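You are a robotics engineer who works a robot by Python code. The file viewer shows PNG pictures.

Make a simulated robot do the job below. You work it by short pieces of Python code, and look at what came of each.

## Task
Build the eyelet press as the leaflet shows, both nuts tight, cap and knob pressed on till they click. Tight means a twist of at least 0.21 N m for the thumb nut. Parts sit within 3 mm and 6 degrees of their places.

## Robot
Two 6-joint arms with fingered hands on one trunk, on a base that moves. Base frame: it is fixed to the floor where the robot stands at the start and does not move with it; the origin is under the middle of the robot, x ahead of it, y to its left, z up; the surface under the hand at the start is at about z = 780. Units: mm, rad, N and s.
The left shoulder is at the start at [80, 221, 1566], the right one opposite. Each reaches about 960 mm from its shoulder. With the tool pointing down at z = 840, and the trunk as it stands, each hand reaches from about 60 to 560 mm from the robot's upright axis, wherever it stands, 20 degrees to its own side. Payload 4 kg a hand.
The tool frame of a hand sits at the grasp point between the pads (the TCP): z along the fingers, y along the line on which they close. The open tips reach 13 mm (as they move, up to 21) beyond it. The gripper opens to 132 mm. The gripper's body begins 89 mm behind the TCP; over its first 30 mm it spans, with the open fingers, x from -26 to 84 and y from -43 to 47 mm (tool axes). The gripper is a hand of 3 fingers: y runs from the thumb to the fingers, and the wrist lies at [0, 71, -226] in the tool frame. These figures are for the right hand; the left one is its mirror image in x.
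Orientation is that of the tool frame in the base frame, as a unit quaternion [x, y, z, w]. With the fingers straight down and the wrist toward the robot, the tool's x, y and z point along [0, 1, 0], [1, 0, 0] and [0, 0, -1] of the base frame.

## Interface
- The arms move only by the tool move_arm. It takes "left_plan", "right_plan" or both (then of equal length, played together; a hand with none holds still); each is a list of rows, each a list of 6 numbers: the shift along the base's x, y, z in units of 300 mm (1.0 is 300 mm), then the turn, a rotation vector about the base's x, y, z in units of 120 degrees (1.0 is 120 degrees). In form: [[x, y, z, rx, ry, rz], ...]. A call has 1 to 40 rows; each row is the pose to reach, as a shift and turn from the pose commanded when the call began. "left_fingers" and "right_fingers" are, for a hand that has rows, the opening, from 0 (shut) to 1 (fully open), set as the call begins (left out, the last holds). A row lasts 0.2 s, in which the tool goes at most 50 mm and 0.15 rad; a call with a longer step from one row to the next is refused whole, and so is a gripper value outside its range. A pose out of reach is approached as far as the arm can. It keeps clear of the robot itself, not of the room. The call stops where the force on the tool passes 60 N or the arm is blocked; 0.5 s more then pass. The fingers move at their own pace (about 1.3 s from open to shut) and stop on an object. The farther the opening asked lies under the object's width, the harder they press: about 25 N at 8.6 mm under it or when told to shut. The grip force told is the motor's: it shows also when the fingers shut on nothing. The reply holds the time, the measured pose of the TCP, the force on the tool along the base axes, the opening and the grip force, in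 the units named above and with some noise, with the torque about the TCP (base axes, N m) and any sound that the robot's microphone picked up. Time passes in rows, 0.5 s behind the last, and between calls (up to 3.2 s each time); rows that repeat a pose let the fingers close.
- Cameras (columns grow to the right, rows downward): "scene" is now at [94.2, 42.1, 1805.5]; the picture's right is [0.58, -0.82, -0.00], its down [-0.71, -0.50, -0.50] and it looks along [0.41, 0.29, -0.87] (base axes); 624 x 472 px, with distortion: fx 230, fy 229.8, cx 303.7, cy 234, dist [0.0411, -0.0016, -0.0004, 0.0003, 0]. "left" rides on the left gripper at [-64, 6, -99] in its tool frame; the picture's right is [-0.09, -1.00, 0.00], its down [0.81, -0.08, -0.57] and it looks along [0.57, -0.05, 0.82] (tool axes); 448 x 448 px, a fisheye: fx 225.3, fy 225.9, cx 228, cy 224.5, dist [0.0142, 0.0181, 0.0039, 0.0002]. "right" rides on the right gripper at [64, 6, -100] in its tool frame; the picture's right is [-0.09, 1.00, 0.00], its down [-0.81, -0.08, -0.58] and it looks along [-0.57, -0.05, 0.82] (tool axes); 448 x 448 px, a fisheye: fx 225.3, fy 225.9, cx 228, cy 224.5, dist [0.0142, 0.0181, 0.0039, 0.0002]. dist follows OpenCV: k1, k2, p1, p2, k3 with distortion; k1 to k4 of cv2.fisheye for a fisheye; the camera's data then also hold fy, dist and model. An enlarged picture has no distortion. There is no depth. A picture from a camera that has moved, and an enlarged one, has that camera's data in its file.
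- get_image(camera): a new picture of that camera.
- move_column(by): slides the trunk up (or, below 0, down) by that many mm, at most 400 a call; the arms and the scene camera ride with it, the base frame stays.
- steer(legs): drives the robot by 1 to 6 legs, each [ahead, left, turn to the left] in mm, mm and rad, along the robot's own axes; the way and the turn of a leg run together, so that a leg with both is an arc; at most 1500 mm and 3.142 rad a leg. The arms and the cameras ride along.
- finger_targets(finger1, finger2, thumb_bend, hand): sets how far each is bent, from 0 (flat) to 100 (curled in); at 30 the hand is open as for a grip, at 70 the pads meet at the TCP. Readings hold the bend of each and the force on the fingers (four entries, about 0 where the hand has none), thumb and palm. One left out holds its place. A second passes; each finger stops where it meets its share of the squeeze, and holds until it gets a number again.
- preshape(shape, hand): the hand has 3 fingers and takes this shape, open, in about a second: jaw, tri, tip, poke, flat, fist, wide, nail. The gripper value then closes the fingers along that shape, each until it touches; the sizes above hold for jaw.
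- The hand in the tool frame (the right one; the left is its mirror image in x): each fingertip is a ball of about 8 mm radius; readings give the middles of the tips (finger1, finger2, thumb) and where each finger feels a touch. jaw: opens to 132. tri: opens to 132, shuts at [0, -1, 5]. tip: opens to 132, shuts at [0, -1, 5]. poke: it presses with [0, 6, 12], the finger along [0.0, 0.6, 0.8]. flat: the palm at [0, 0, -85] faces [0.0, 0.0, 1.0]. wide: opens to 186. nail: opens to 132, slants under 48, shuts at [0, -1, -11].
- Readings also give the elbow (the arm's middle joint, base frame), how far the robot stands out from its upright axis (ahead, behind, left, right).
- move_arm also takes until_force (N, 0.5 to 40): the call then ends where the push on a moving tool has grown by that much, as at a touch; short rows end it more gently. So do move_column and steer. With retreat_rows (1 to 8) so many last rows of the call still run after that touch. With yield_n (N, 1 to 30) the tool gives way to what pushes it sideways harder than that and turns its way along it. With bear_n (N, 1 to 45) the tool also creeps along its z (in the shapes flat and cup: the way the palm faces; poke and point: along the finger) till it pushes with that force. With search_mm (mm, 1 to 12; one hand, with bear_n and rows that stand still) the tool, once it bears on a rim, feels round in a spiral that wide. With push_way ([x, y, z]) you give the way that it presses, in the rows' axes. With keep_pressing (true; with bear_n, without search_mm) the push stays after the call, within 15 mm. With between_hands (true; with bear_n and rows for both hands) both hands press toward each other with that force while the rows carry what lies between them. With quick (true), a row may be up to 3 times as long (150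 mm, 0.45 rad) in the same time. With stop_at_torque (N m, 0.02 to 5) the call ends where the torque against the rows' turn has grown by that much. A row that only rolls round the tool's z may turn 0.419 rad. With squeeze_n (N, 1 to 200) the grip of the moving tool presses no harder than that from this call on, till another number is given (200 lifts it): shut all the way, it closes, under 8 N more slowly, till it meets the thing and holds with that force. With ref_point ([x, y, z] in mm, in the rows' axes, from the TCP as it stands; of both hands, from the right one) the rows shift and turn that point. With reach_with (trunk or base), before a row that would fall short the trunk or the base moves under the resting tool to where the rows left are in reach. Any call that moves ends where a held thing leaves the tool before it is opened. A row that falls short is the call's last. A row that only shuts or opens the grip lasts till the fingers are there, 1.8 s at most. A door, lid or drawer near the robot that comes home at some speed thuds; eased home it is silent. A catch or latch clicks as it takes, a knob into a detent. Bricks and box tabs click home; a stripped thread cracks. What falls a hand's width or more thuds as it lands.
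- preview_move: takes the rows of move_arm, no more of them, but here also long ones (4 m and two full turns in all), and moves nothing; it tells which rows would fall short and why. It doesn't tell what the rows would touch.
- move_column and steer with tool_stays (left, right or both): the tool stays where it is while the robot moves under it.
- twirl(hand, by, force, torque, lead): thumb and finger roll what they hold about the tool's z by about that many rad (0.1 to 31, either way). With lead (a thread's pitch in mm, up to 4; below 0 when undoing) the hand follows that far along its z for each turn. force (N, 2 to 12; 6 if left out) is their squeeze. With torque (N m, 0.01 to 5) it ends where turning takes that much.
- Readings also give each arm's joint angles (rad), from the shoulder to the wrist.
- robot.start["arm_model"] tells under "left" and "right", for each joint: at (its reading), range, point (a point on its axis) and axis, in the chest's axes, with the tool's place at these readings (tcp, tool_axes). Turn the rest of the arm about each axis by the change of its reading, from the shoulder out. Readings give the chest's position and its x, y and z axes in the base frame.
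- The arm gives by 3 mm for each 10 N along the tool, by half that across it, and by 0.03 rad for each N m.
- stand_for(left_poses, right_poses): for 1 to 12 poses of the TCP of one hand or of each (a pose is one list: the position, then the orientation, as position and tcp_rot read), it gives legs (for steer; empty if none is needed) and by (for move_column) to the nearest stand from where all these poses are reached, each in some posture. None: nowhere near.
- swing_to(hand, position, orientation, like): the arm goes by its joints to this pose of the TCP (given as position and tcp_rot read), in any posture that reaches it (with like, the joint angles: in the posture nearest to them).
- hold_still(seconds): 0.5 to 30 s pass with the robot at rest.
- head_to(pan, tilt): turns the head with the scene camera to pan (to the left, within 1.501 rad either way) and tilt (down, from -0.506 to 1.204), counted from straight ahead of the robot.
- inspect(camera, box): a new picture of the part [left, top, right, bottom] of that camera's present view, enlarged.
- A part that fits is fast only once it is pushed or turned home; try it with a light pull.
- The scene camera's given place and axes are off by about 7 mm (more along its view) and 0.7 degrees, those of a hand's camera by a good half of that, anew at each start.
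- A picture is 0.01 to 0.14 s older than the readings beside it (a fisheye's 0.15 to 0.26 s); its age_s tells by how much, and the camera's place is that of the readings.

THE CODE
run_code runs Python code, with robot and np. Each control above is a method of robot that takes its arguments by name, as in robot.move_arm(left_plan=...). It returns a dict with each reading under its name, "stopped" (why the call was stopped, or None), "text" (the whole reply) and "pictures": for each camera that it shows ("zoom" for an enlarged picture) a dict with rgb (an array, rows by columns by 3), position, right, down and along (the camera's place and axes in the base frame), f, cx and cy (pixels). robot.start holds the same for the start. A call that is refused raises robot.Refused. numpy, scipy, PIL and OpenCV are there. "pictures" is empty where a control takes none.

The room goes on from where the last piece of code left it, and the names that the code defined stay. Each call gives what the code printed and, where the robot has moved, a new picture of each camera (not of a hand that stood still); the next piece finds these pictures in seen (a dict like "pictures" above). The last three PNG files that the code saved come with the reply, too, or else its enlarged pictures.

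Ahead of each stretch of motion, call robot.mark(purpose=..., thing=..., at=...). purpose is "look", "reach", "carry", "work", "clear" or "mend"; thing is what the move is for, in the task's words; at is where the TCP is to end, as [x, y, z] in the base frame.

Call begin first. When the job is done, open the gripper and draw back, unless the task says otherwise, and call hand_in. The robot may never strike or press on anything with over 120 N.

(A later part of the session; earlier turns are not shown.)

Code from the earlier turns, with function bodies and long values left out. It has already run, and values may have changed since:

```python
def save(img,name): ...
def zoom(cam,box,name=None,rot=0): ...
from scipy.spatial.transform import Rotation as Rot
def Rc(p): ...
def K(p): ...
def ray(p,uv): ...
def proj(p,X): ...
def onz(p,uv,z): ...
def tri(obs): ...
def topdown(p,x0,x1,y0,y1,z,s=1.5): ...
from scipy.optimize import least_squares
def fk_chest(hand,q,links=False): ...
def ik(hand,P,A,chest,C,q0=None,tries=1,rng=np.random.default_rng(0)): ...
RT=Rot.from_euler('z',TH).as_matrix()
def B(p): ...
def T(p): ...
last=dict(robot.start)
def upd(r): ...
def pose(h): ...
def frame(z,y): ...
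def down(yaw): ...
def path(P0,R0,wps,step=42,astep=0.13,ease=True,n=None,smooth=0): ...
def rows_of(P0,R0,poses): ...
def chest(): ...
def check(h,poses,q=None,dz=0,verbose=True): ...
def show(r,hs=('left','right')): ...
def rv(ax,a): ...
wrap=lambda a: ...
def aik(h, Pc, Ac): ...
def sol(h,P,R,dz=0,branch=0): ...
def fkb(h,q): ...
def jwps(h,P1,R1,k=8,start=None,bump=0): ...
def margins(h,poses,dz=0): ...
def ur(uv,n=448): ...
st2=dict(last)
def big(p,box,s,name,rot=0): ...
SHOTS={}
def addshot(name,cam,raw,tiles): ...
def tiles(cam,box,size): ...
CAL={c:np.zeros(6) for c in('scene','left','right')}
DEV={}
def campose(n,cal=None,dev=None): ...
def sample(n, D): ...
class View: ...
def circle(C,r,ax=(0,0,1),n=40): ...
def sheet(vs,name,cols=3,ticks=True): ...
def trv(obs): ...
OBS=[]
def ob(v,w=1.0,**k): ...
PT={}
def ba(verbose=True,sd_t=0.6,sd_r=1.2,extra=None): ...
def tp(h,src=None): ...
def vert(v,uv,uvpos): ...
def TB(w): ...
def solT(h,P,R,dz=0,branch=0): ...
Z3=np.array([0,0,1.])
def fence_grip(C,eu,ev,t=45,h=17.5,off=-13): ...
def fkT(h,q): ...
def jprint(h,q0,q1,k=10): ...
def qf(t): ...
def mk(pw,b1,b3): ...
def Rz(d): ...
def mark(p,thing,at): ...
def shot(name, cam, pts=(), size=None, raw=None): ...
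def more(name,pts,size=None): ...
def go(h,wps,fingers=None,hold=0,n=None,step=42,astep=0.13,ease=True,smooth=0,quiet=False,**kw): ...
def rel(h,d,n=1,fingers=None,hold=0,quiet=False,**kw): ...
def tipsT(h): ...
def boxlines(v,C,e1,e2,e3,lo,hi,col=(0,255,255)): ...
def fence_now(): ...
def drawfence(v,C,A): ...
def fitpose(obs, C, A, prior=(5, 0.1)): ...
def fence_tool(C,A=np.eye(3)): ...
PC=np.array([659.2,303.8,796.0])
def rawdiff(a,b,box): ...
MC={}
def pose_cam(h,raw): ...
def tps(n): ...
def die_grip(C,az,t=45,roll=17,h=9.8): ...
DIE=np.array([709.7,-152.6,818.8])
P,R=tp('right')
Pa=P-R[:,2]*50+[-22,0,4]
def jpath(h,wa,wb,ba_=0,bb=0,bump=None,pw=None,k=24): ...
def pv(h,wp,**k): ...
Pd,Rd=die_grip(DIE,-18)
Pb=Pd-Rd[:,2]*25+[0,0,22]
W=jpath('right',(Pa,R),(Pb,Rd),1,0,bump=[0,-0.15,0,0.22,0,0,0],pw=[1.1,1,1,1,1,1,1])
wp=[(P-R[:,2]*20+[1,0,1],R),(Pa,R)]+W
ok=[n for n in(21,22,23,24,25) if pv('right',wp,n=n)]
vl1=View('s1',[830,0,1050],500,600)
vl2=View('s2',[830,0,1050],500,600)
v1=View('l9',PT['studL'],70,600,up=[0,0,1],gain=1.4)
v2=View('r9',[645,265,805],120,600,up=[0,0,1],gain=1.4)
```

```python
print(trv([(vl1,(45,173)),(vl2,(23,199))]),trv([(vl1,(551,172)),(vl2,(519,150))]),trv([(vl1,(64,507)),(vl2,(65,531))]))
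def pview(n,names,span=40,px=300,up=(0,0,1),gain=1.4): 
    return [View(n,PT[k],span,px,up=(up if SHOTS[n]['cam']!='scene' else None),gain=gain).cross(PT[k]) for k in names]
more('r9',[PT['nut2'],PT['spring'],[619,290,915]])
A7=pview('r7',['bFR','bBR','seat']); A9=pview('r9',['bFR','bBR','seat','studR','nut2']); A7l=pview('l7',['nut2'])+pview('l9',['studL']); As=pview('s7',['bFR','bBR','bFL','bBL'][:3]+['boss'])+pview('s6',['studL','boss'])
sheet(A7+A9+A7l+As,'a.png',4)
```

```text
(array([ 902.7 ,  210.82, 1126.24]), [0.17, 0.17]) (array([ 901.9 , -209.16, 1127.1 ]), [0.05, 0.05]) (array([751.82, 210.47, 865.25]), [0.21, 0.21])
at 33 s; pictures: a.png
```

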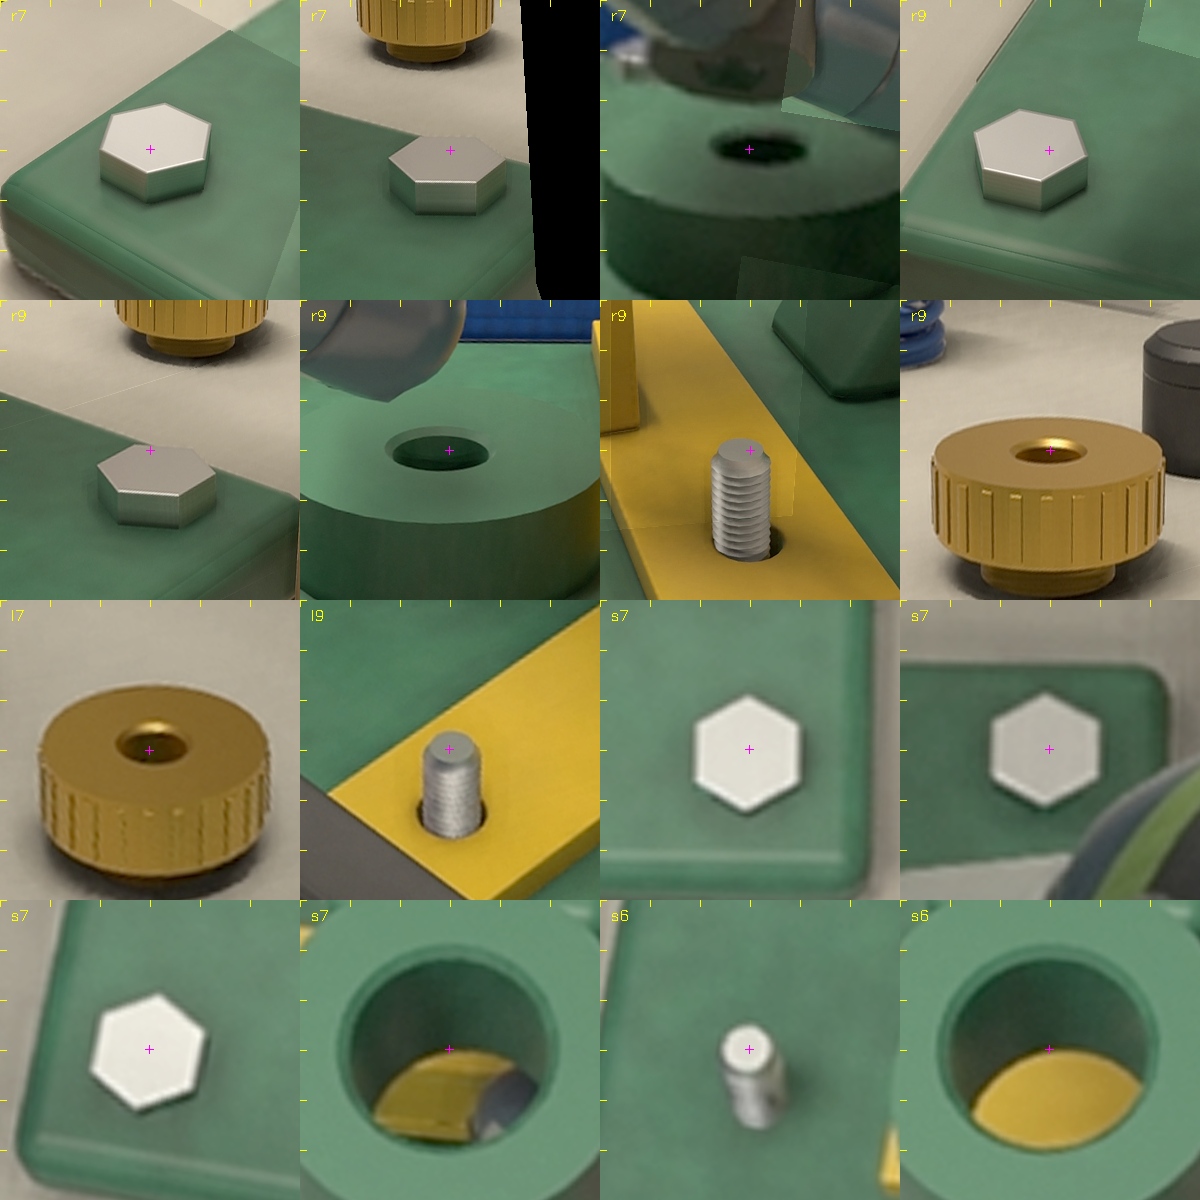

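```python
ob(A7[0],2,bFR=(155,138)); ob(A7[1],2,bBR=(148,159)); ob(A7[2],4,seat=(159,145))
ob(A9[0],2,bFR=(131,145)); ob(A9[1],2,bBR=(156,167)); ob(A9[2],2,seat=(140,148)); ob(A9[3],2,studR=(141,149)); ob(A9[4],2,nut2=(148,150))
ob(A7l[0],2,nut2=(153,143)); ob(A7l[1],2,studL=(152,148))
ob(As[0],2,bFR=(147,153)); ob(As[1],2,bBR=(145,150)); ob(As[2],2,bFL=(148,151)); ob(As[3],2,boss=(148,148)); ob(As[4],2,studL=(147,148)); ob(As[5],2,boss=(148,148))
ba(False,sd_t=0.8)
for n in('r2','r3','r7','r9'):
    s=SHOTS[n]; o,Rr=campose(n); o0,_=campose(n,dev={}); print(n,'dev in table axes',o-o0,DEV[n][3:],'reading-camera',tp('right',s.get('st',st2))[0]-tps(n)[0])
for k in('seat','boss','studL','studR','bFR','bBR','bFL','nut1','nut2','die','bush'): print(k,PT[k])
```

```text
rms 0.72 worst [('r2', 'kRf', np.float64(2.9)), ('l2', 'die', np.float64(1.9)), ('s1', 'ram', np.float64(1.8)), ('r2', 'studL', np.float64(1.8)), ('r2', 'kLf', np.float64(1.7))]
scene [ 0.82  2.8   2.16 -9.38 17.59 13.34] +- [2.2  2.15 1.99 2.19 2.34 1.82]
left [-2.67  0.35 -1.27  1.08  0.69 -0.09] +- [1.22 1.33 1.3  2.48 1.95 1.75]
right [ 4.32  0.67 -2.24 -0.98  4.48  1.97] +- [0.72 1.25 0.93 1.72 1.87 1.75]
r2 dev in table axes [-0.17  0.5  -0.18] [-1.16 -0.65 -0.54] reading-camera [ 0.61  0.12 -0.81]
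r3 dev in table axes [ 0.4  -0.05  0.34] [1.02 1.26 0.48] reading-camera [ 0.4   1.29 -0.76]
r7 dev in table axes [-0.9  -1.14 -0.07] [-0.11 -0.31  0.07] reading-camera [-0.15  0.34  0.41]
r9 dev in table axes [ 0.94  1.18 -0.32] [0.13 0.26 0.13] reading-camera [0.56 1.11 0.2 ]
seat [618.32 303.82 808.  ]
boss [618.67 303.96 927.46]
studL [658.85 364.05 813.9 ]
studR [658.93 243.35 813.99]
bFR [585.59 235.21 798.74]
bBR [752.55 235.41 799.19]
bFL [585.25 371.77 799.78]
nut1 [ 640.49 -135.17  795.44]
nut2 [834.95 291.52 795.39]
die [ 709.52 -152.5   836.97]
bush [709.15 -82.95 827.41]
at 33 s; pictures: none, as the robot has not moved
```

```python
P,R=tp('right')
W=jpath('right',(P,R),(Pb,Rd),1,0,bump=[0,-0.15,0,0.22,0,0,0],pw=[1.1,1,1,1,1,1,1])
ok=[n for n in(20,21,22,23,24) if pv('right',W,n=n)]; print(ok)
if ok:
    mark('reach','die',Pb)
    r=go('right',W,n=ok[0],fingers=0.255,hold=2); print(Pb,r['right_fingertips'])
```

```text
20 every row is in reach
21 every row is in reach
22 every row is in reach
23 every row is in reach
24 every row is in reach
[20, 21, 22, 23, 24]
t 37.8 stopped None
right T [ 692.41 -148.51  876.6 ] y [0.49 0.85 0.2 ] z [ 0.67 -0.22 -0.71] F [0.26 0.44 0.1 ] M [0.01 0.03 0.  ] open 34.8 grip 0.1 q [ 0.19 -0.31  0.    1.85 -0.78 -1.22 -0.72]
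  | right joints allow a turn about the tool's z of: [4.014, -1.222]
  | chest position: [146.8, 295.6, 1466.5]
[ 693.46 -148.46  875.73] [[12.4, 24.8, 4.9], [-11.8, 25.3, 4.4], [0.4, -26.0, 3.6]]
at 38 s; pictures: scene, right
```

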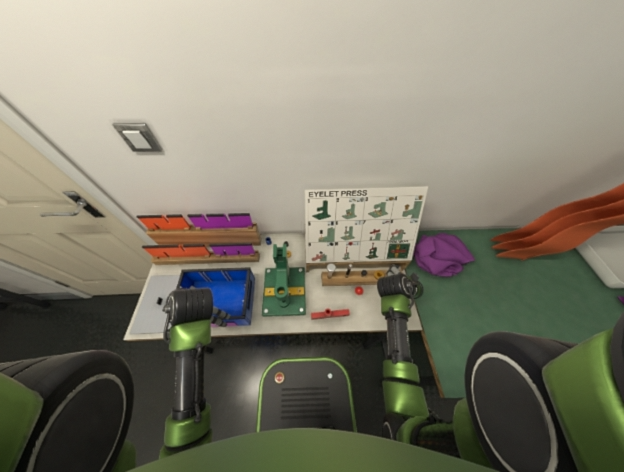

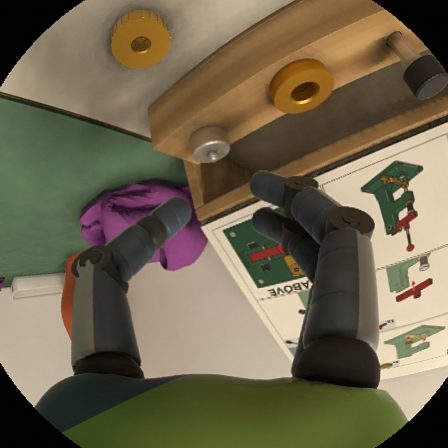

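```python
shot('r10','right',[DIE+[0,0,8],PT['bush'],PT['nut1'],PT['pin']])
A=pview('r10',['die','bush','nut1','pin'],50,400)
A[0].circ(DIE,13).circ(DIE+[0,0,12.5],13)
sheet(A,'a.png',4); print(tps('r10')[0])
```

```text
[ 693.14 -150.25  876.32]
at 38 s; pictures: a.png
```

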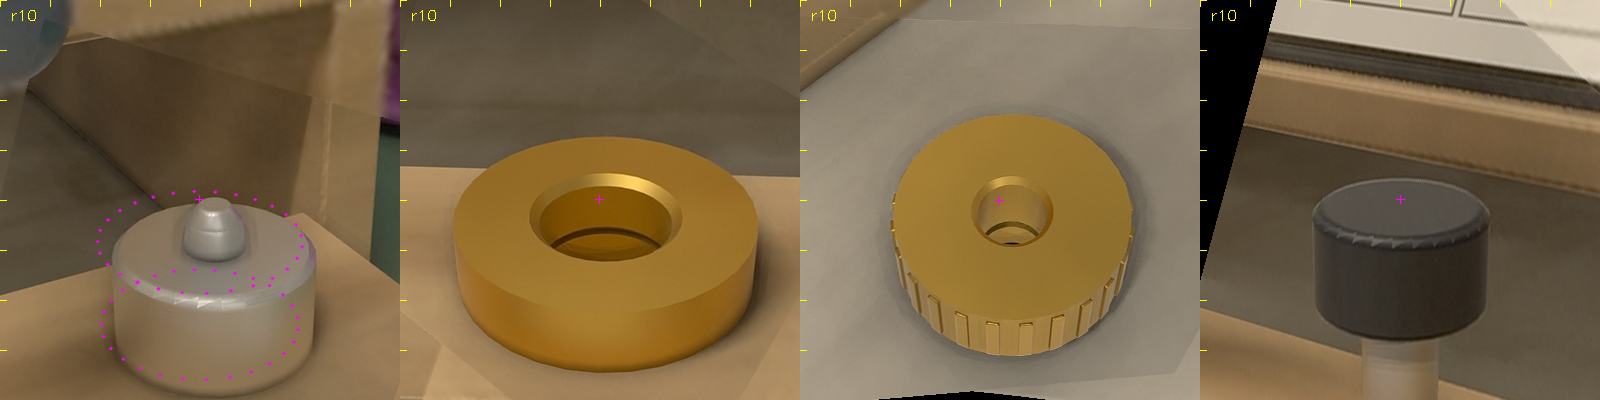

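```python
for i in range(4):
    r=upd(robot.hold_still(seconds=0.5)); g=robot.get_image(camera='right')['pictures']['right']; Pc,Rcc=pose_cam('right',g)
    print(T(r['right_position']),'camTCP',T(Pc),'cam',T(g['position']),np.array(g['along'])*1000,'dR',Rot.from_matrix(Rcc@pose('right')[1].T).as_rotvec()*1000,g['age_s'],rawdiff(SHOTS['r10']['raw']['rgb'],g['rgb'],[180,40,340,170])[0],r['right_joint angles'])
print(T(SHOTS['r10']['raw']['position']),SHOTS['r10']['raw']['along']*1000)
```

```text
[ 692.44 -148.42  876.6 ] camTCP [ 693.23 -150.25  876.34] cam [593.53 -92.21 905.  ] [ 960.1 -193.4 -202. ] dR [ 1.79 -1.58 -1.69] 0.208 (1.4893455413251502, 3.990788302313831) [0.188, -0.307, 0.0, 1.854, -0.784, -1.222, -0.717]
[ 692.54 -148.45  876.8 ] camTCP [ 693.38 -150.18  876.49] cam [593.65 -92.15 905.1 ] [ 960.2 -193.3 -201.6] dR [ 1.73 -1.97 -1.53] 0.219 (1.2812810637696543, 3.613256076398649) [0.188, -0.307, 0.0, 1.854, -0.784, -1.222, -0.717]
[ 692.54 -148.45  876.7 ] camTCP [ 693.38 -150.18  876.39] cam [593.65 -92.15 905.  ] [ 960.2 -193.3 -201.7] dR [ 1.7  -1.92 -1.52] 0.229 (1.3682358631712077, 3.653826871720902) [0.188, -0.307, 0.0, 1.854, -0.784, -1.222, -0.717]
[ 692.54 -148.45  876.7 ] camTCP [ 693.28 -150.15  876.38] cam [593.56 -92.12 905.  ] [ 960.2 -193.3 -201.7] dR [ 1.74 -1.87 -1.51] 0.205 (1.354020617160188, 3.666316368281592) [0.188, -0.307, 0.0, 1.854, -0.784, -1.222, -0.717]
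[593.43 -92.18 904.9 ] [ 960.2 -193.7 -201.4]
at 40 s; pictures: scene
```

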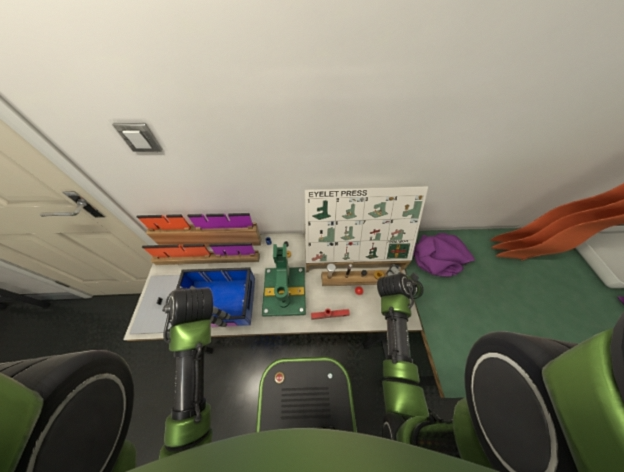

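```python
def settle(): return upd(robot.hold_still(seconds=0.5))
shot('r10','right',[DIE+[0,0,8],PT['bush'],PT['nut1'],PT['pin']])
A=pview('r10',['die','bush','nut1','pin'],50,400)
A[0].circ(DIE,13).circ(DIE+[0,0,12.5],13)
sheet(A,'a.png',4); print(tps('r10')[0])
```

```text
[ 693.28 -150.15  876.38]
at 40 s; pictures: a.png
```

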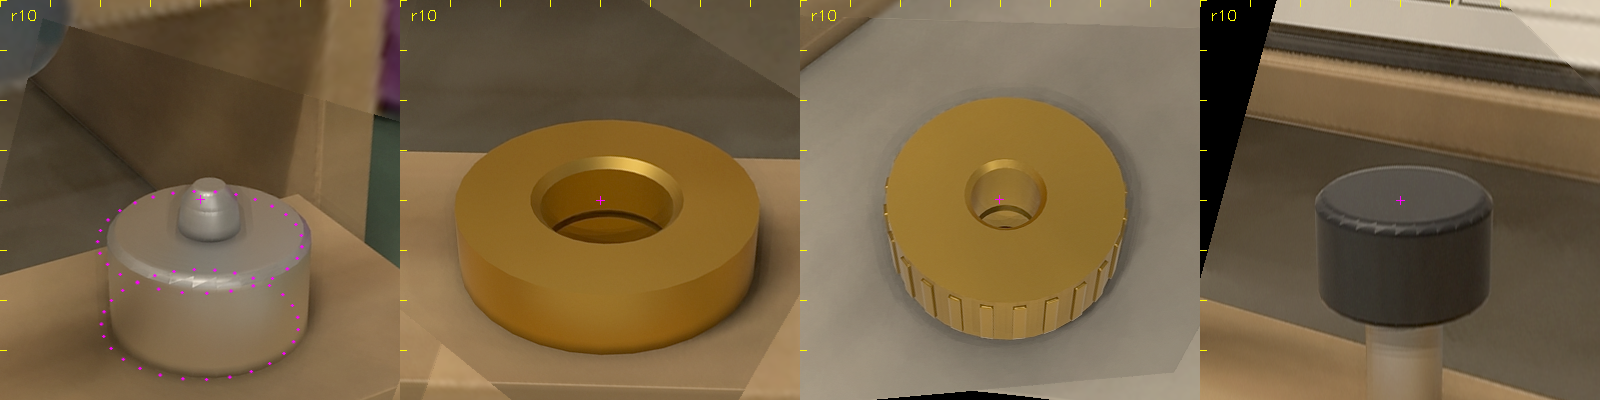

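```python
ob(A[0],5,die=(210,196)); ob(A[1],2,bush=(207,199)); ob(A[2],2,nut1=(206,194)); ob(A[3],2,pin=(204,196))
MOVING={'r3':1.8,'r7':1.8,'r9':1.8,'l1':3.5,'r1':3.5,'s0':2,'l0':2,'r0':2,'s1':2}
import inspect as _i
def ba(verbose=False,sd_t=0.6,sd_r=1.3,extra=None):
    cnt={}
    for o in OBS: cnt[o[1]]=cnt.get(o[1],0)+1
    names=sorted(k for k in cnt if cnt[k]>1); shots=sorted({o[0] for o in OBS}); cams=['scene','left','right']
    O=[o for o in OBS if o[1] in names]
    for nm in names:
        if nm not in PT:
            A=np.zeros((3,3));b=np.zeros(3)
            for o in O:
                if o[1]==nm: c,R=campose(o[0]); d=o[2]@R; M=np.eye(3)-np.outer(d,d); A+=M;b+=M@c
            PT[nm]=np.linalg.solve(A,b)
    x0=np.r_[np.concatenate([CAL[c] for c in cams]),np.concatenate([DEV.get(s,np.zeros(6)) for s in shots]),np.concatenate([PT[n] for n in names])]
    si=np.array([shots.index(o[0]) for o in O]); pi=np.array([names.index(o[1]) for o in O]); D=np.array([o[2] for o in O]); sg=np.array([o[3] for o in O])
    E1=np.cross(D,[0,1,0]); E1/=np.linalg.norm(E1,axis=1)[:,None]; E2=np.cross(D,E1)
    pc=np.r_[[4,4,7,10,10,10],[2.5,2.5,4,5,5,5],[2.5,2.5,4,5,5,5]]
    ps=np.concatenate([np.array([sd_t]*3+[sd_r]*3)*MOVING.get(s,1) for s in shots])
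    def un(x): return {c:x[6*i:6*i+6] for i,c in enumerate(cams)},{s:x[18+6*i:24+6*i] for i,s in enumerate(shots)},x[18+6*len(shots):].reshape(-1,3)
    R0=[];P0=[]
    for s in shots:
        p=SHOTS[s]['raw']; U,_,V=np.linalg.svd(Rc(p)); R0.append(U@V@RT); P0.append(T(p['position']))
    R0=np.array(R0);P0=np.array(P0); ci=np.array([cams.index(SHOTS[s]['cam']) for s in shots]); ns=len(shots)
    def res(x):
        c6=x[:18].reshape(3,6)[ci]+x[18:18+6*ns].reshape(-1,6); X=x[18+6*ns:].reshape(-1,3)
        o=P0+np.einsum('nji,nj->ni',R0,c6[:,:3]); R=Rot.from_rotvec(c6[:,3:]/1000).as_matrix()@R0
        c=np.einsum('nij,nj->ni',R[si],X[pi]-o[si]); c/=np.linalg.norm(c,axis=1)[:,None]
        out=[(c*E1).sum(1)/sg,(c*E2).sum(1)/sg,x[:18]/pc,x[18:18+6*ns]/ps]
        if extra: out.append(extra(un(x)[0],dict(zip(names,X))))
        return np.concatenate(out)
    s=least_squares(res,x0,loss='soft_l1',f_scale=2.0); cal,dev,X=un(s.x); CAL.update(cal); DEV.update(dev); PT.update(dict(zip(names,X)))
    cov=np.sqrt(np.diag(np.linalg.inv(s.jac.T@s.jac))); n=len(O); e=np.hypot(s.fun[:n],s.fun[n:2*n])
    print('rms',np.sqrt((e**2).mean()).round(2),'worst',[(O[i][0],O[i][1],float(e[i].round(1))) for i in np.argsort(-e)[:4]])
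    for i,c in enumerate(cams): print(c,CAL[c],'+-',cov[6*i:6*i+6])
ba()
def true_tcp(n):
    h=SHOTS[n]['cam']; o,Rr=campose(n,cal={h:np.zeros(6)}); R=Rr.T@MC[h][1]; return o-R@MC[h][0],R
print(true_tcp('r10')[0],tp('right')[0]); 
for k in('seat','boss','studL','studR','nut1','nut2','die','bush','pin','fL'): print(k,PT[k])
Pt,Rt=true_tcp('r10'); tips=[Pt+Rt@np.array(t) for t in last['right_fingertips']]; more('r10',tips)
vs=[]
for X in tips:
    v=View('r10',X,40,400,up=-Rt[:,2],gain=1.6); o,_=campose('r10'); v.circ(X,8,X-o).cross(X); vs.append(v)
v=View('r10',DIE+[0,0,7],40,400,up=[0,0,1],gain=1.2); D2=np.r_[PT['die'][:2],818.8]; v.circ(D2,13).circ(D2+[0,0,12.5],13); vs.append(v)
sheet(vs,'a.png',4)
```

```text
rms 0.69 worst [('r2', 'kRf', 2.7), ('l2', 'die', 1.9), ('s1', 'ram', 1.8), ('r2', 'studL', 1.8)]
scene [ 0.99  2.97  1.7  -9.48 17.65 13.56] +- [2.21 2.13 1.73 2.22 2.32 1.82]
left [-2.69  0.79 -1.82 -0.42  0.5  -0.5 ] +- [1.16 1.26 1.18 2.52 1.92 1.76]
right [ 4.57  0.55 -2.46 -1.62  3.85  1.87] +- [0.56 1.03 0.64 2.   1.91 1.7 ]
[ 693.33 -149.89  876.12] [ 692.54 -148.45  876.7 ]
seat [618.13 303.6  808.09]
boss [618.42 303.82 927.66]
studL [658.67 363.93 813.99]
studR [658.74 243.17 814.09]
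nut1 [ 640.26 -135.41  795.54]
nut2 [834.8  291.46 795.43]
die [ 709.29 -152.8   836.99]
bush [708.9  -83.15 827.43]
pin [710.15 -17.57 855.28]
fL [567.59 -54.91 784.41]
at 40 s; pictures: a.png
```

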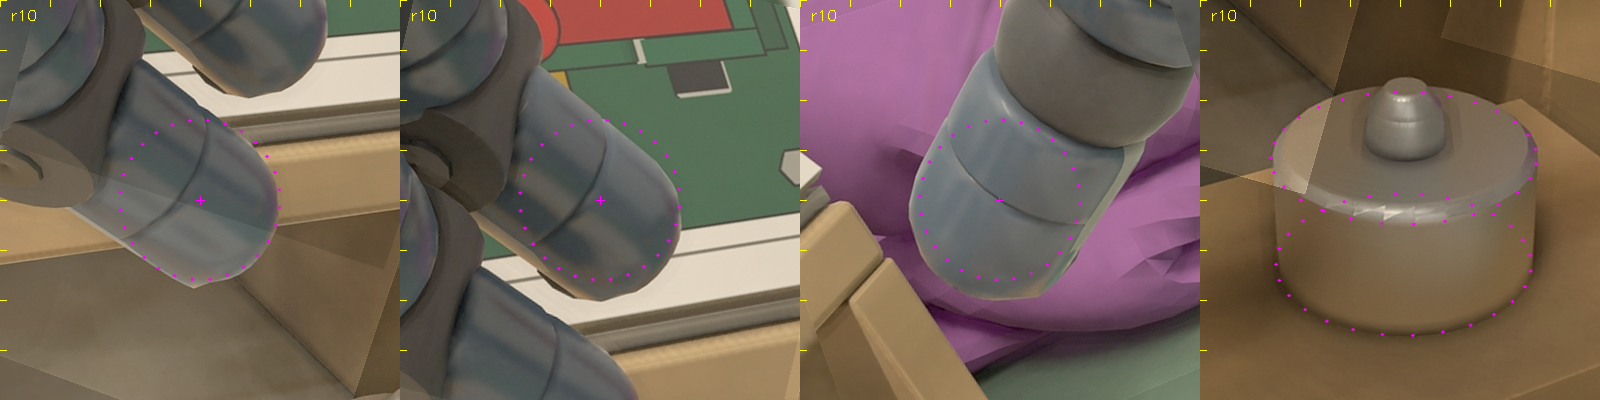

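```python
CP={}
def pose(h):
    if h not in CP or CP[h][0]!=last['t']:
        CP[h]=(last['t'],pose_cam(h,robot.get_image(camera=h)['pictures'][h]))
    return CP[h][1][0].copy(),CP[h][1][1].copy()
def tp(h,src=None):
    if src is not None: return T(src[h+'_position']), RT.T@Rot.from_quat(src[h+'_tcp_rot']).as_matrix()
    P,R=pose(h); return T(P),RT.T@R
def show(r,hs=('left','right')):
    print('t',r.get('t'),'stopped',r.get('stopped'))
    for h in hs:
        if h+'_position' in r:
            P,R=tp(h)
            print(h,'T',P,'(read',T(r[h+'_position']),') y',R[:,1],'z',R[:,2],'F',T(r[h+'_force']),'M',T(r[h+'_moment']),'open',r[h+'_opening'],'grip',r[h+'_finger_force'],'ff',r[h+'_finger forces'],'touch',r.get(h+'_touch'),'q',np.array(r[h+'_joint angles']))
    for l in r['text'].split('\n'):
        k=l.split(':')[0]
        if not(k.startswith('left_') or k.startswith('right_') or 'joints allow' in k or l==r.get('stopped') or k in('t','chest axes','chest position','head pan, tilt','stands out','trunk travel left (down, up)','robot x, y, heading')): print('  |',l)
def die_grip(C,az,t=45,roll=17,h=9.2):
    a=np.radians(az); t=np.radians(t); f=np.array([np.cos(a),np.sin(a),0]); p=np.array([-np.sin(a),np.cos(a),0])
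    R=frame(f*np.sin(t)-Z3*np.cos(t),p)@rv([0,0,1],np.radians(roll))
    return np.array(C)+[0,0,h]-R@np.array([6.3,-0.4,5.5]),R
DIE=np.array([709.25,-152.85,818.9]); Pd,Rd=die_grip(DIE,-18); mark('reach','die',Pd)
r=go('right',[(Pd+[-3,1,22],Rd),(Pd+[0,0,4],Rd)],step=18,smooth=1); print(Pd)
e=Pd-tp('right')[0]; e[2]=-7
r=rel('right',e,8,until_force=1.5); print(tipsT('right'))
```

```text
t 41.6 stopped None
right T [ 708.61 -154.27  840.9 ] (read [ 709.13 -152.83  839.2 ] ) y [0.49 0.85 0.2 ] z [ 0.67 -0.22 -0.71] F [0.32 0.31 0.9 ] M [0.03 0.01 0.  ] open 34.8 grip 0.1 ff [0.0, 0.0, 0.1, 0.1, 0.1, 0.0] touch None q [ 0.19 -0.25  0.    1.7  -0.81 -1.15 -0.65]
[ 709.23 -154.38  836.33]
t 43.0 stopped stopped in row 4 (right hand): the force on the tool changed by as much as was asked; the commanded pose now lies on the row's line, as far along as the tool got
right T [ 709.95 -153.29  838.8 ] (read [ 708.55 -152.95  838.8 ] ) y [0.49 0.85 0.2 ] z [ 0.67 -0.22 -0.71] F [-0.49  0.7   2.5 ] M [-0.02  0.01 -0.01] open 33.0 grip 0.1 ff [0.0, 0.0, 0.0, 0.0, 2.3, 0.0] touch [None, None, [5.6, -27.8, 15.0]] q [ 0.19 -0.25  0.    1.7  -0.81 -1.15 -0.64]
[[ 718.59 -127.39  831.93]
 [ 731.91 -138.56  848.78]
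 [ 700.03 -175.17  831.88]]
at 43 s; pictures: scene, right
```

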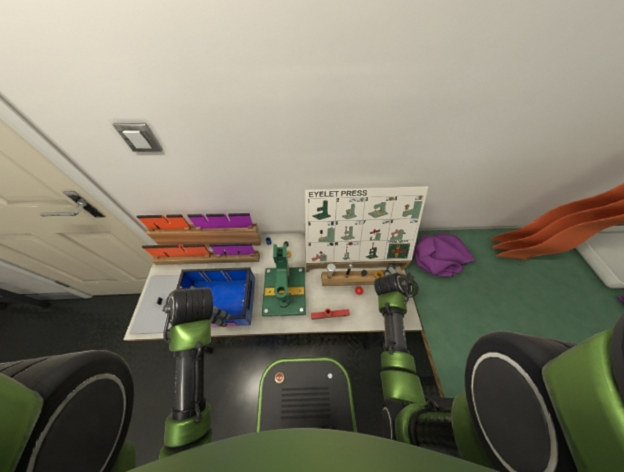

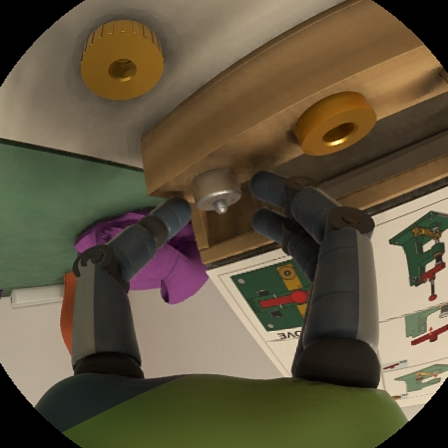

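```python
SEAT=np.array([618.2,303.7,808.1])
def die_grip(C,az,t=62,roll=17,h=10.6):
    a=np.radians(az); t=np.radians(t); f=np.array([np.cos(a),np.sin(a),0]); p=np.array([-np.sin(a),np.cos(a),0])
    R=frame(f*np.sin(t)-Z3*np.cos(t),p)@rv([0,0,1],np.radians(roll))
    return np.array(C)+[0,0,h]-R@np.array([6.3,-0.4,4.3]),R
Pd,Rd=die_grip(DIE,-18)
for az in(35,42):
    ext=[(Pd,Rd),(Pd+[0,0,40],Rd),die_grip([675,-80,875],-18),die_grip([650,0,885],-15),die_grip([635,80,885],-5),die_grip([600,180,865],15),die_grip([578,268,835],az),die_grip(SEAT+[0,0,20],az),die_grip(SEAT,az)]
    print([solT('right',*w)[1].round(2).tolist() for w in ext])
    print(robot.preview_move(right_plan=rows_of(*pose('right'),[TB(w) for w in ext]))['text'].split('\n')[0])
    for P_,R_ in(ext[0],ext[-1]): print('camera box',[(P_+R_@[84,y,z]).round().tolist() for y in(-14,26) for z in(-89,-119)])
```

```text
[[0.17, -0.31, 0.0, 1.58, -1.09, -0.89, -0.18], [0.17, -0.34, 0.0, 1.73, -1.02, -0.95, -0.3], [-0.15, -0.44, 0.0, 1.84, -1.04, -1.24, -0.13], [-0.54, -0.46, 0.0, 1.89, -1.02, -1.53, 0.02], [-0.83, -0.45, 0.0, 1.88, -1.0, -1.63, 0.08], [-1.13, -0.44, 0.0, 1.81, -1.01, -1.56, 0.1], [-1.23, -0.38, 0.0, 1.68, -1.06, -1.31, 0.04], [-1.13, -0.26, 0.0, 1.56, -1.07, -1.23, -0.02], [-1.13, -0.23, 0.0, 1.48, -1.09, -1.2, 0.03]]
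every row is in reach
camera box [[599.0, -107.0, 804.0], [574.0, -99.0, 818.0], [616.0, -72.0, 815.0], [591.0, -64.0, 829.0]]
camera box [[515.0, 243.0, 793.0], [493.0, 228.0, 807.0], [498.0, 278.0, 804.0], [476.0, 263.0, 818.0]]
[[0.17, -0.31, 0.0, 1.58, -1.09, -0.89, -0.18], [0.17, -0.34, 0.0, 1.73, -1.02, -0.95, -0.3], [-0.15, -0.44, 0.0, 1.84, -1.04, -1.24, -0.13], [-0.54, -0.46, 0.0, 1.89, -1.02, -1.53, 0.02], [-0.83, -0.45, 0.0, 1.88, -1.0, -1.63, 0.08], [-1.13, -0.44, 0.0, 1.81, -1.01, -1.56, 0.1], [-1.15, -0.43, 0.0, 1.71, -1.08, -1.13, -0.05], [-1.06, -0.3, 0.0, 1.6, -1.08, -1.07, -0.11], [-1.06, -0.28, 0.0, 1.52, -1.11, -1.04, -0.05]]
every row is in reach
camera box [[599.0, -107.0, 804.0], [574.0, -99.0, 818.0], [616.0, -72.0, 815.0], [591.0, -64.0, 829.0]]
camera box [[523.0, 231.0, 793.0], [503.0, 213.0, 807.0], [502.0, 263.0, 804.0], [482.0, 246.0, 818.0]]
at 43 s; pictures: scene
```

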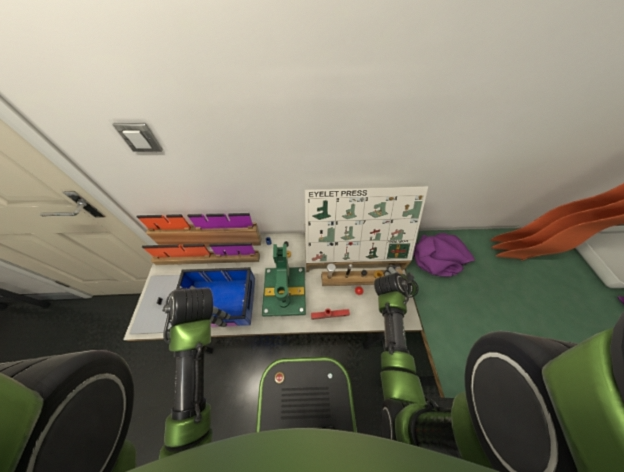

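```python
mark('reach','die',Pd)
Pm,Rm=die_grip(DIE,-18,53,17,13.2)
r=go('right',[(Pm,Rm),(Pd+[0,0,2],Rd)],astep=.08)
e=Pd-tp('right')[0]; e[2]=-4.5
r=rel('right',e,6,until_force=1.5); print(tipsT('right')); settle()
shot('r11','right',[DIE+[0,0,8]]); v=View('r11',DIE+[0,0,8],70,700,up=[0,0,1],gain=1.4); v.circ(DIE,13).circ(DIE+[0,0,12.5],13).cross(tipsT('right'))
sheet([v],'a.png'); print(tipsT('right'),tp('right')[0],Pd)
```

```text
t 44.7 stopped None
right T [ 707.77 -155.15  839.45] (read [ 707.58 -154.51  839.4 ] ) y [0.43 0.86 0.27] z [ 0.84 -0.27 -0.47] F [-0.04 -0.41 -0.2 ] M [0.01 0.01 0.01] open 33.8 grip 0.1 ff [0.0, 0.0, 0.0, 0.0, 0.2, 0.1] touch None q [ 0.18 -0.32  0.    1.6  -1.08 -0.9  -0.18]
t 45.8 stopped stopped in row 3 (right hand): the force on the tool changed by as much as was asked; the commanded pose now lies on the row's line, as far along as the tool got
right T [ 707.64 -154.6   839.19] (read [ 707.43 -154.04  839.1 ] ) y [0.43 0.86 0.26] z [ 0.84 -0.27 -0.47] F [-0.02 -0.95  2.3 ] M [-0.04  0.04  0.01] open 33.8 grip 0.0 ff [0.0, 0.0, 0.0, 0.0, 1.7, 0.0] touch [None, None, [5.3, -27.7, 15.0]] q [ 0.17 -0.32  0.    1.6  -1.08 -0.9  -0.18]
[[ 718.29 -129.29  832.99]
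 [ 726.14 -138.97  853.74]
 [ 700.23 -178.31  830.66]]
[[ 718.29 -129.31  833.07]
 [ 726.13 -139.    853.82]
 [ 700.22 -178.33  830.73]] [ 707.63 -154.62  839.26] [ 707.93 -153.96  836.94]
at 46 s; pictures: scene, right, a.png
```

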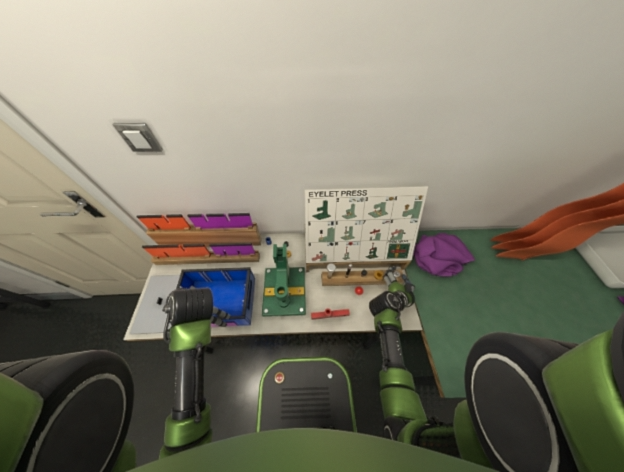

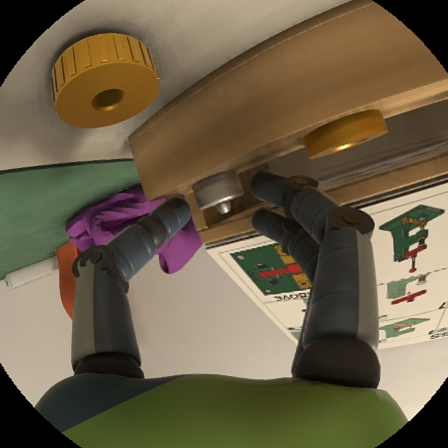

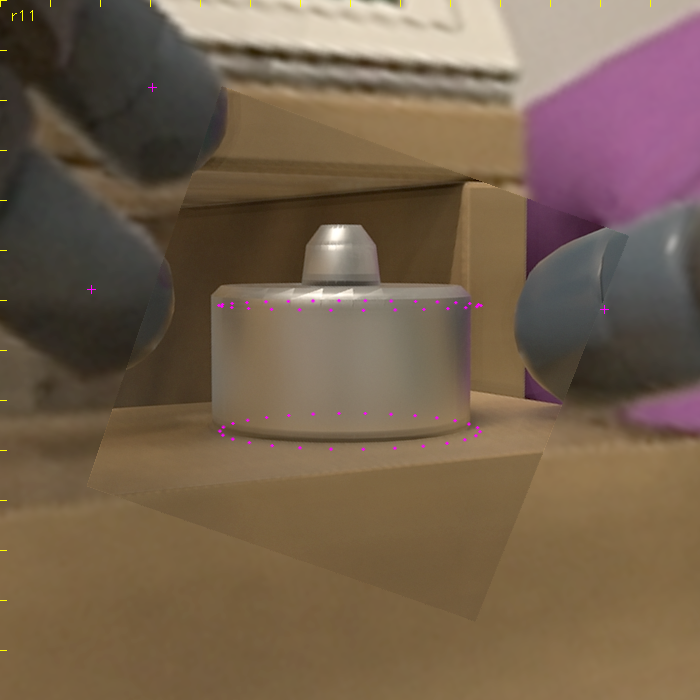

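```python
r=rel('right',[0.3,0.8,-1.6],2,fingers=0.115,hold=3,squeeze_n=14); print(r['right_fingertips']); print(tipsT('right'))
Pgrip,Rgrip=tp('right')
shot('r12','right',[DIE+[0,0,8]]); v=View('r12',DIE+[0,0,8],70,700,up=[0,0,1],gain=1.4); v.cross(tipsT('right')); v.cross([Pgrip+Rgrip@np.array(t) for t in r['right_touch'] if t],(0,255,255))
sheet([v],'a.png')
```

```text
t 48.1 stopped None
right T [ 706.14 -154.99  837.95] (read [ 706.66 -152.91  837.9 ] ) y [0.43 0.86 0.26] z [ 0.84 -0.27 -0.47] F [-1.21 -3.71  0.6 ] M [ 0.01 -0.03  0.02] open 19.8 grip 13.9 ff [8.1, 0.1, 0.0, 0.1, 11.1, 0.0] touch [[9.8, 14.9, 5.5], None, [1.7, -9.8, 1.4]] q [ 0.17 -0.32  0.    1.6  -1.09 -0.9  -0.18]
[[12.1, 19.9, 5.1], [-12.0, 6.7, 1.2], [0.3, -15.5, 1.8]]
[[ 714.94 -134.08  830.63]
 [ 714.03 -154.63  849.26]
 [ 700.88 -168.73  832.75]]
at 48 s; pictures: scene, right, a.png
```

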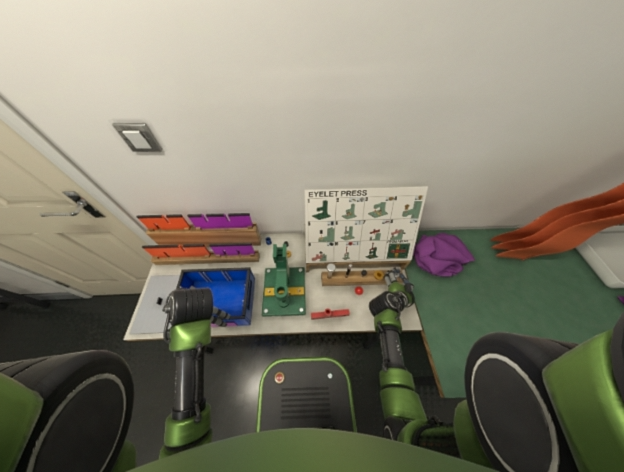

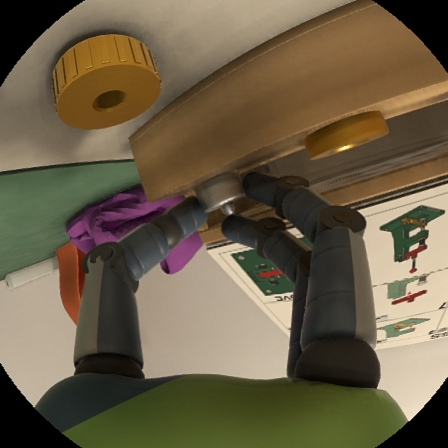

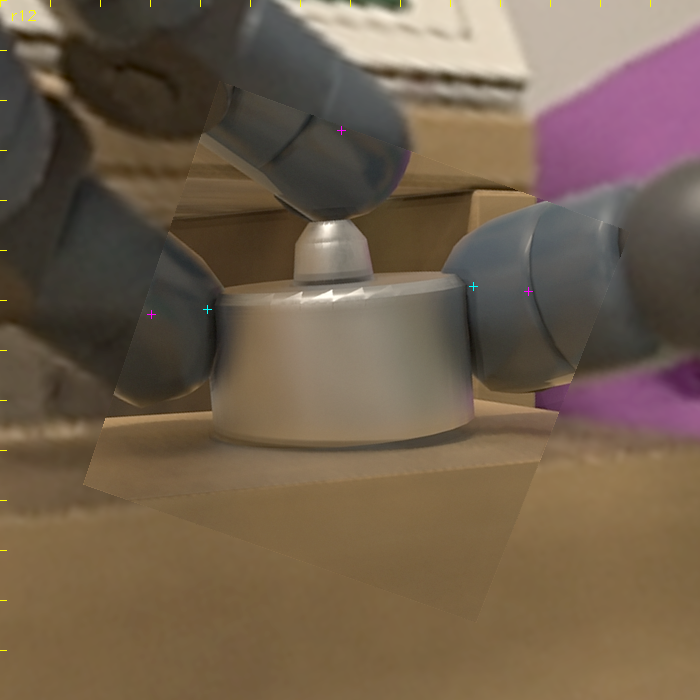

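```python
mark('carry','die',Pgrip+[0,0,36])
r=go('right',[(Pgrip+[0,-0.7,3],Rgrip),(Pgrip+[0,-0.8,20],Rgrip),(Pgrip+[-2,2,36],Rgrip)],step=7); settle()
P,R=tp('right'); Do=Rgrip.T@(DIE+[0,0.5,1]-Pgrip); Da=Rgrip.T@Z3
C=P+R@Do; shot('r13','right',[C]); shot('l13','left',[C]); shot('s13','scene',[C]); print(r['right_fingertips'])
def cyl(v,C,a,segs,col=(255,0,255)):
    for z,rad in segs: v.circ(np.array(C)+np.array(a)*z,rad,a,col)
    return v
vs=[View(n,C,60,500,up=[0,0,1],gain=1.4) for n in('r13','l13','s13')]
for v in vs: cyl(v,C,R@Da,[(0,13),(12.5,13),(-14,5)])
sheet(vs,'a.png')
```

```text
t 50.3 stopped None
right T [ 704.31 -152.94  874.  ] (read [ 705.34 -152.45  872.4 ] ) y [0.43 0.86 0.26] z [ 0.84 -0.27 -0.47] F [-0.15 -1.33 -0.7 ] M [0.   0.   0.02] open 17.7 grip 9.1 ff [7.5, 0.0, 0.0, 0.0, 7.6, 0.0] touch [[9.6, 14.4, 4.8], None, [2.3, -9.5, 2.9]] q [ 0.17 -0.36  0.    1.74 -1.02 -0.95 -0.28]
[[12.1, 19.9, 5.1], [-11.3, 7.9, 2.0], [0.3, -16.5, 2.9]]
at 51 s; pictures: scene, right, a.png
```

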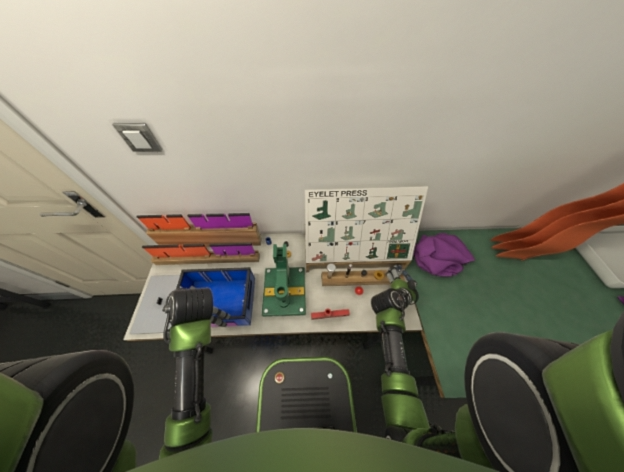

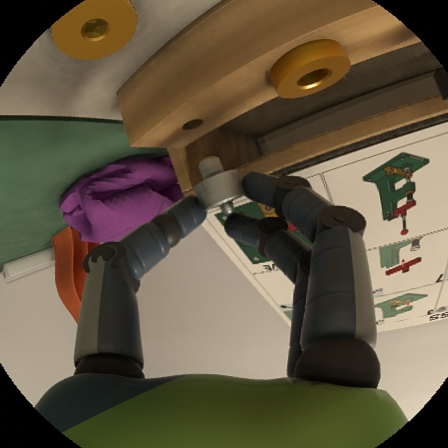

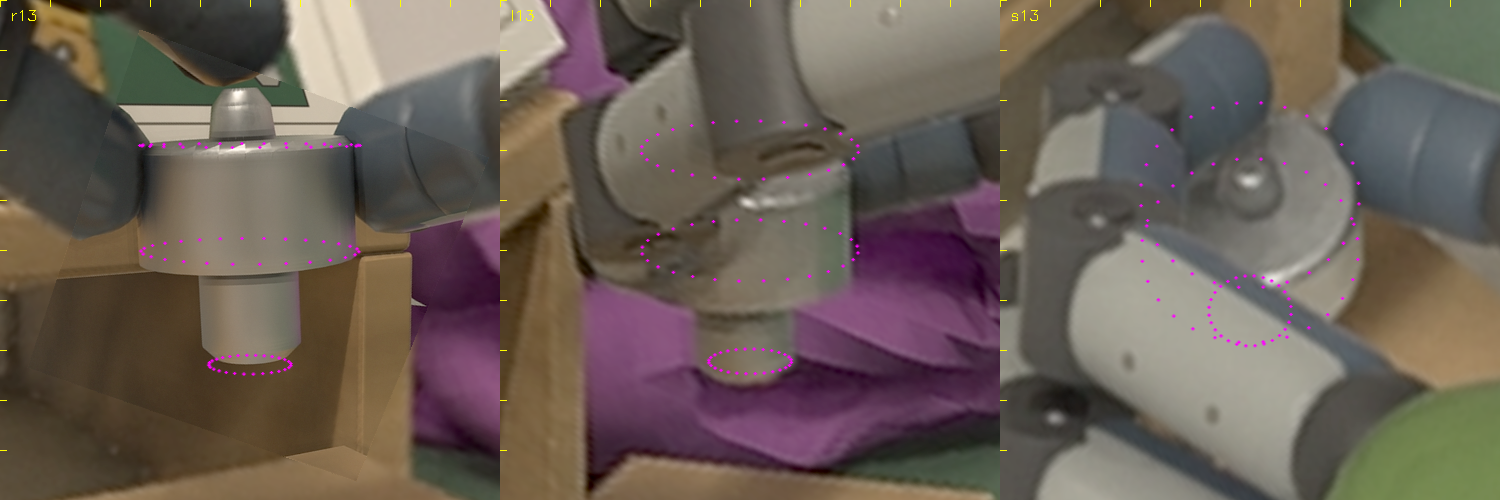

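```python
o=[(vs[0],(0,0,21),(240,89),.3),(vs[0],(0,0,-12.5),(250,357),.3),(vs[0],(0,0,0),(248,263),.5),(vs[1],(0,0,-12.5),(244,372),.6),(vs[1],(0,0,0),(243,280),.8),(vs[2],(0,0,21),(249,175),.6)]
C2,A2=fitpose(o,C,np.eye(3)); P,R=tp('right'); Do=R.T@(C2-P); Da=R.T@A2[:,2]; print(C2,A2[:,2])
def align(R,a,target):   # least turn of R that puts the tool-frame axis a along target
    v=R@a; target=np.array(target,float); ax=np.cross(v,target); n=np.linalg.norm(ax)
    return R if n<1e-9 else rv(ax,np.arctan2(n,v@target))@R
def die_tool(C,az):
    R=align(die_grip(C,az)[1],Da,Z3); return np.array(C,float)-R@Do,R
wp=[die_tool([678,-85,872],-18),die_tool([650,0,882],-15),die_tool([635,80,882],-5),die_tool([602,180,866],15),die_tool([585,262,840],33),die_tool(SEAT+[-16,-11,21],35)]
if pv('right',wp,smooth=2):
    mark('carry','die',wp[-1][0]); r=go('right',wp,smooth=2,step=38); settle()
    P,R=tp('right'); C=P+R@Do; shot('r14','right',[C,SEAT,PT['bFR'],PT['studR']]); shot('s14','scene',[C]); shot('l14','left',[C])
    vs=[View(n,(C+SEAT)/2,90,600,up=[0,0,1] if n[0]!='s' else None,gain=1.4) for n in('r14','s14','l14')]
    for v in vs: cyl(v,C,R@Da,[(0,13),(12.5,13),(-11,6)]); v.circ(SEAT,6.5,col=(0,255,255)).circ(SEAT,21,col=(0,255,255))
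    sheet(vs,'a.png')
```

```text
shift [ 0.5   0.11 -1.78] turn deg [-4.09 -3.56  0.  ] res 2.5 +- [0.44 0.35 0.2  1.02 1.35 5.69]
[ 707.99 -150.21  854.1 ] [-0.06  0.07  1.  ]
14 every row is in reach
t 54.4 stopped None
right T [604.55 289.31 847.56] (read [604.34 290.39 848.2 ] ) y [-0.41  0.86  0.3 ] z [ 0.67  0.51 -0.54] F [-0.38  0.13 -0.6 ] M [-0.    0.02 -0.04] open 16.6 grip 4.6 ff [3.6, 0.0, 0.1, 0.1, 3.8, 0.0] touch [[9.0, 14.1, 6.4], None, [2.4, -10.6, 4.0]] q [-1.13 -0.3   0.    1.67 -0.95 -1.26 -0.12]
at 55 s; pictures: scene, right, a.png
```

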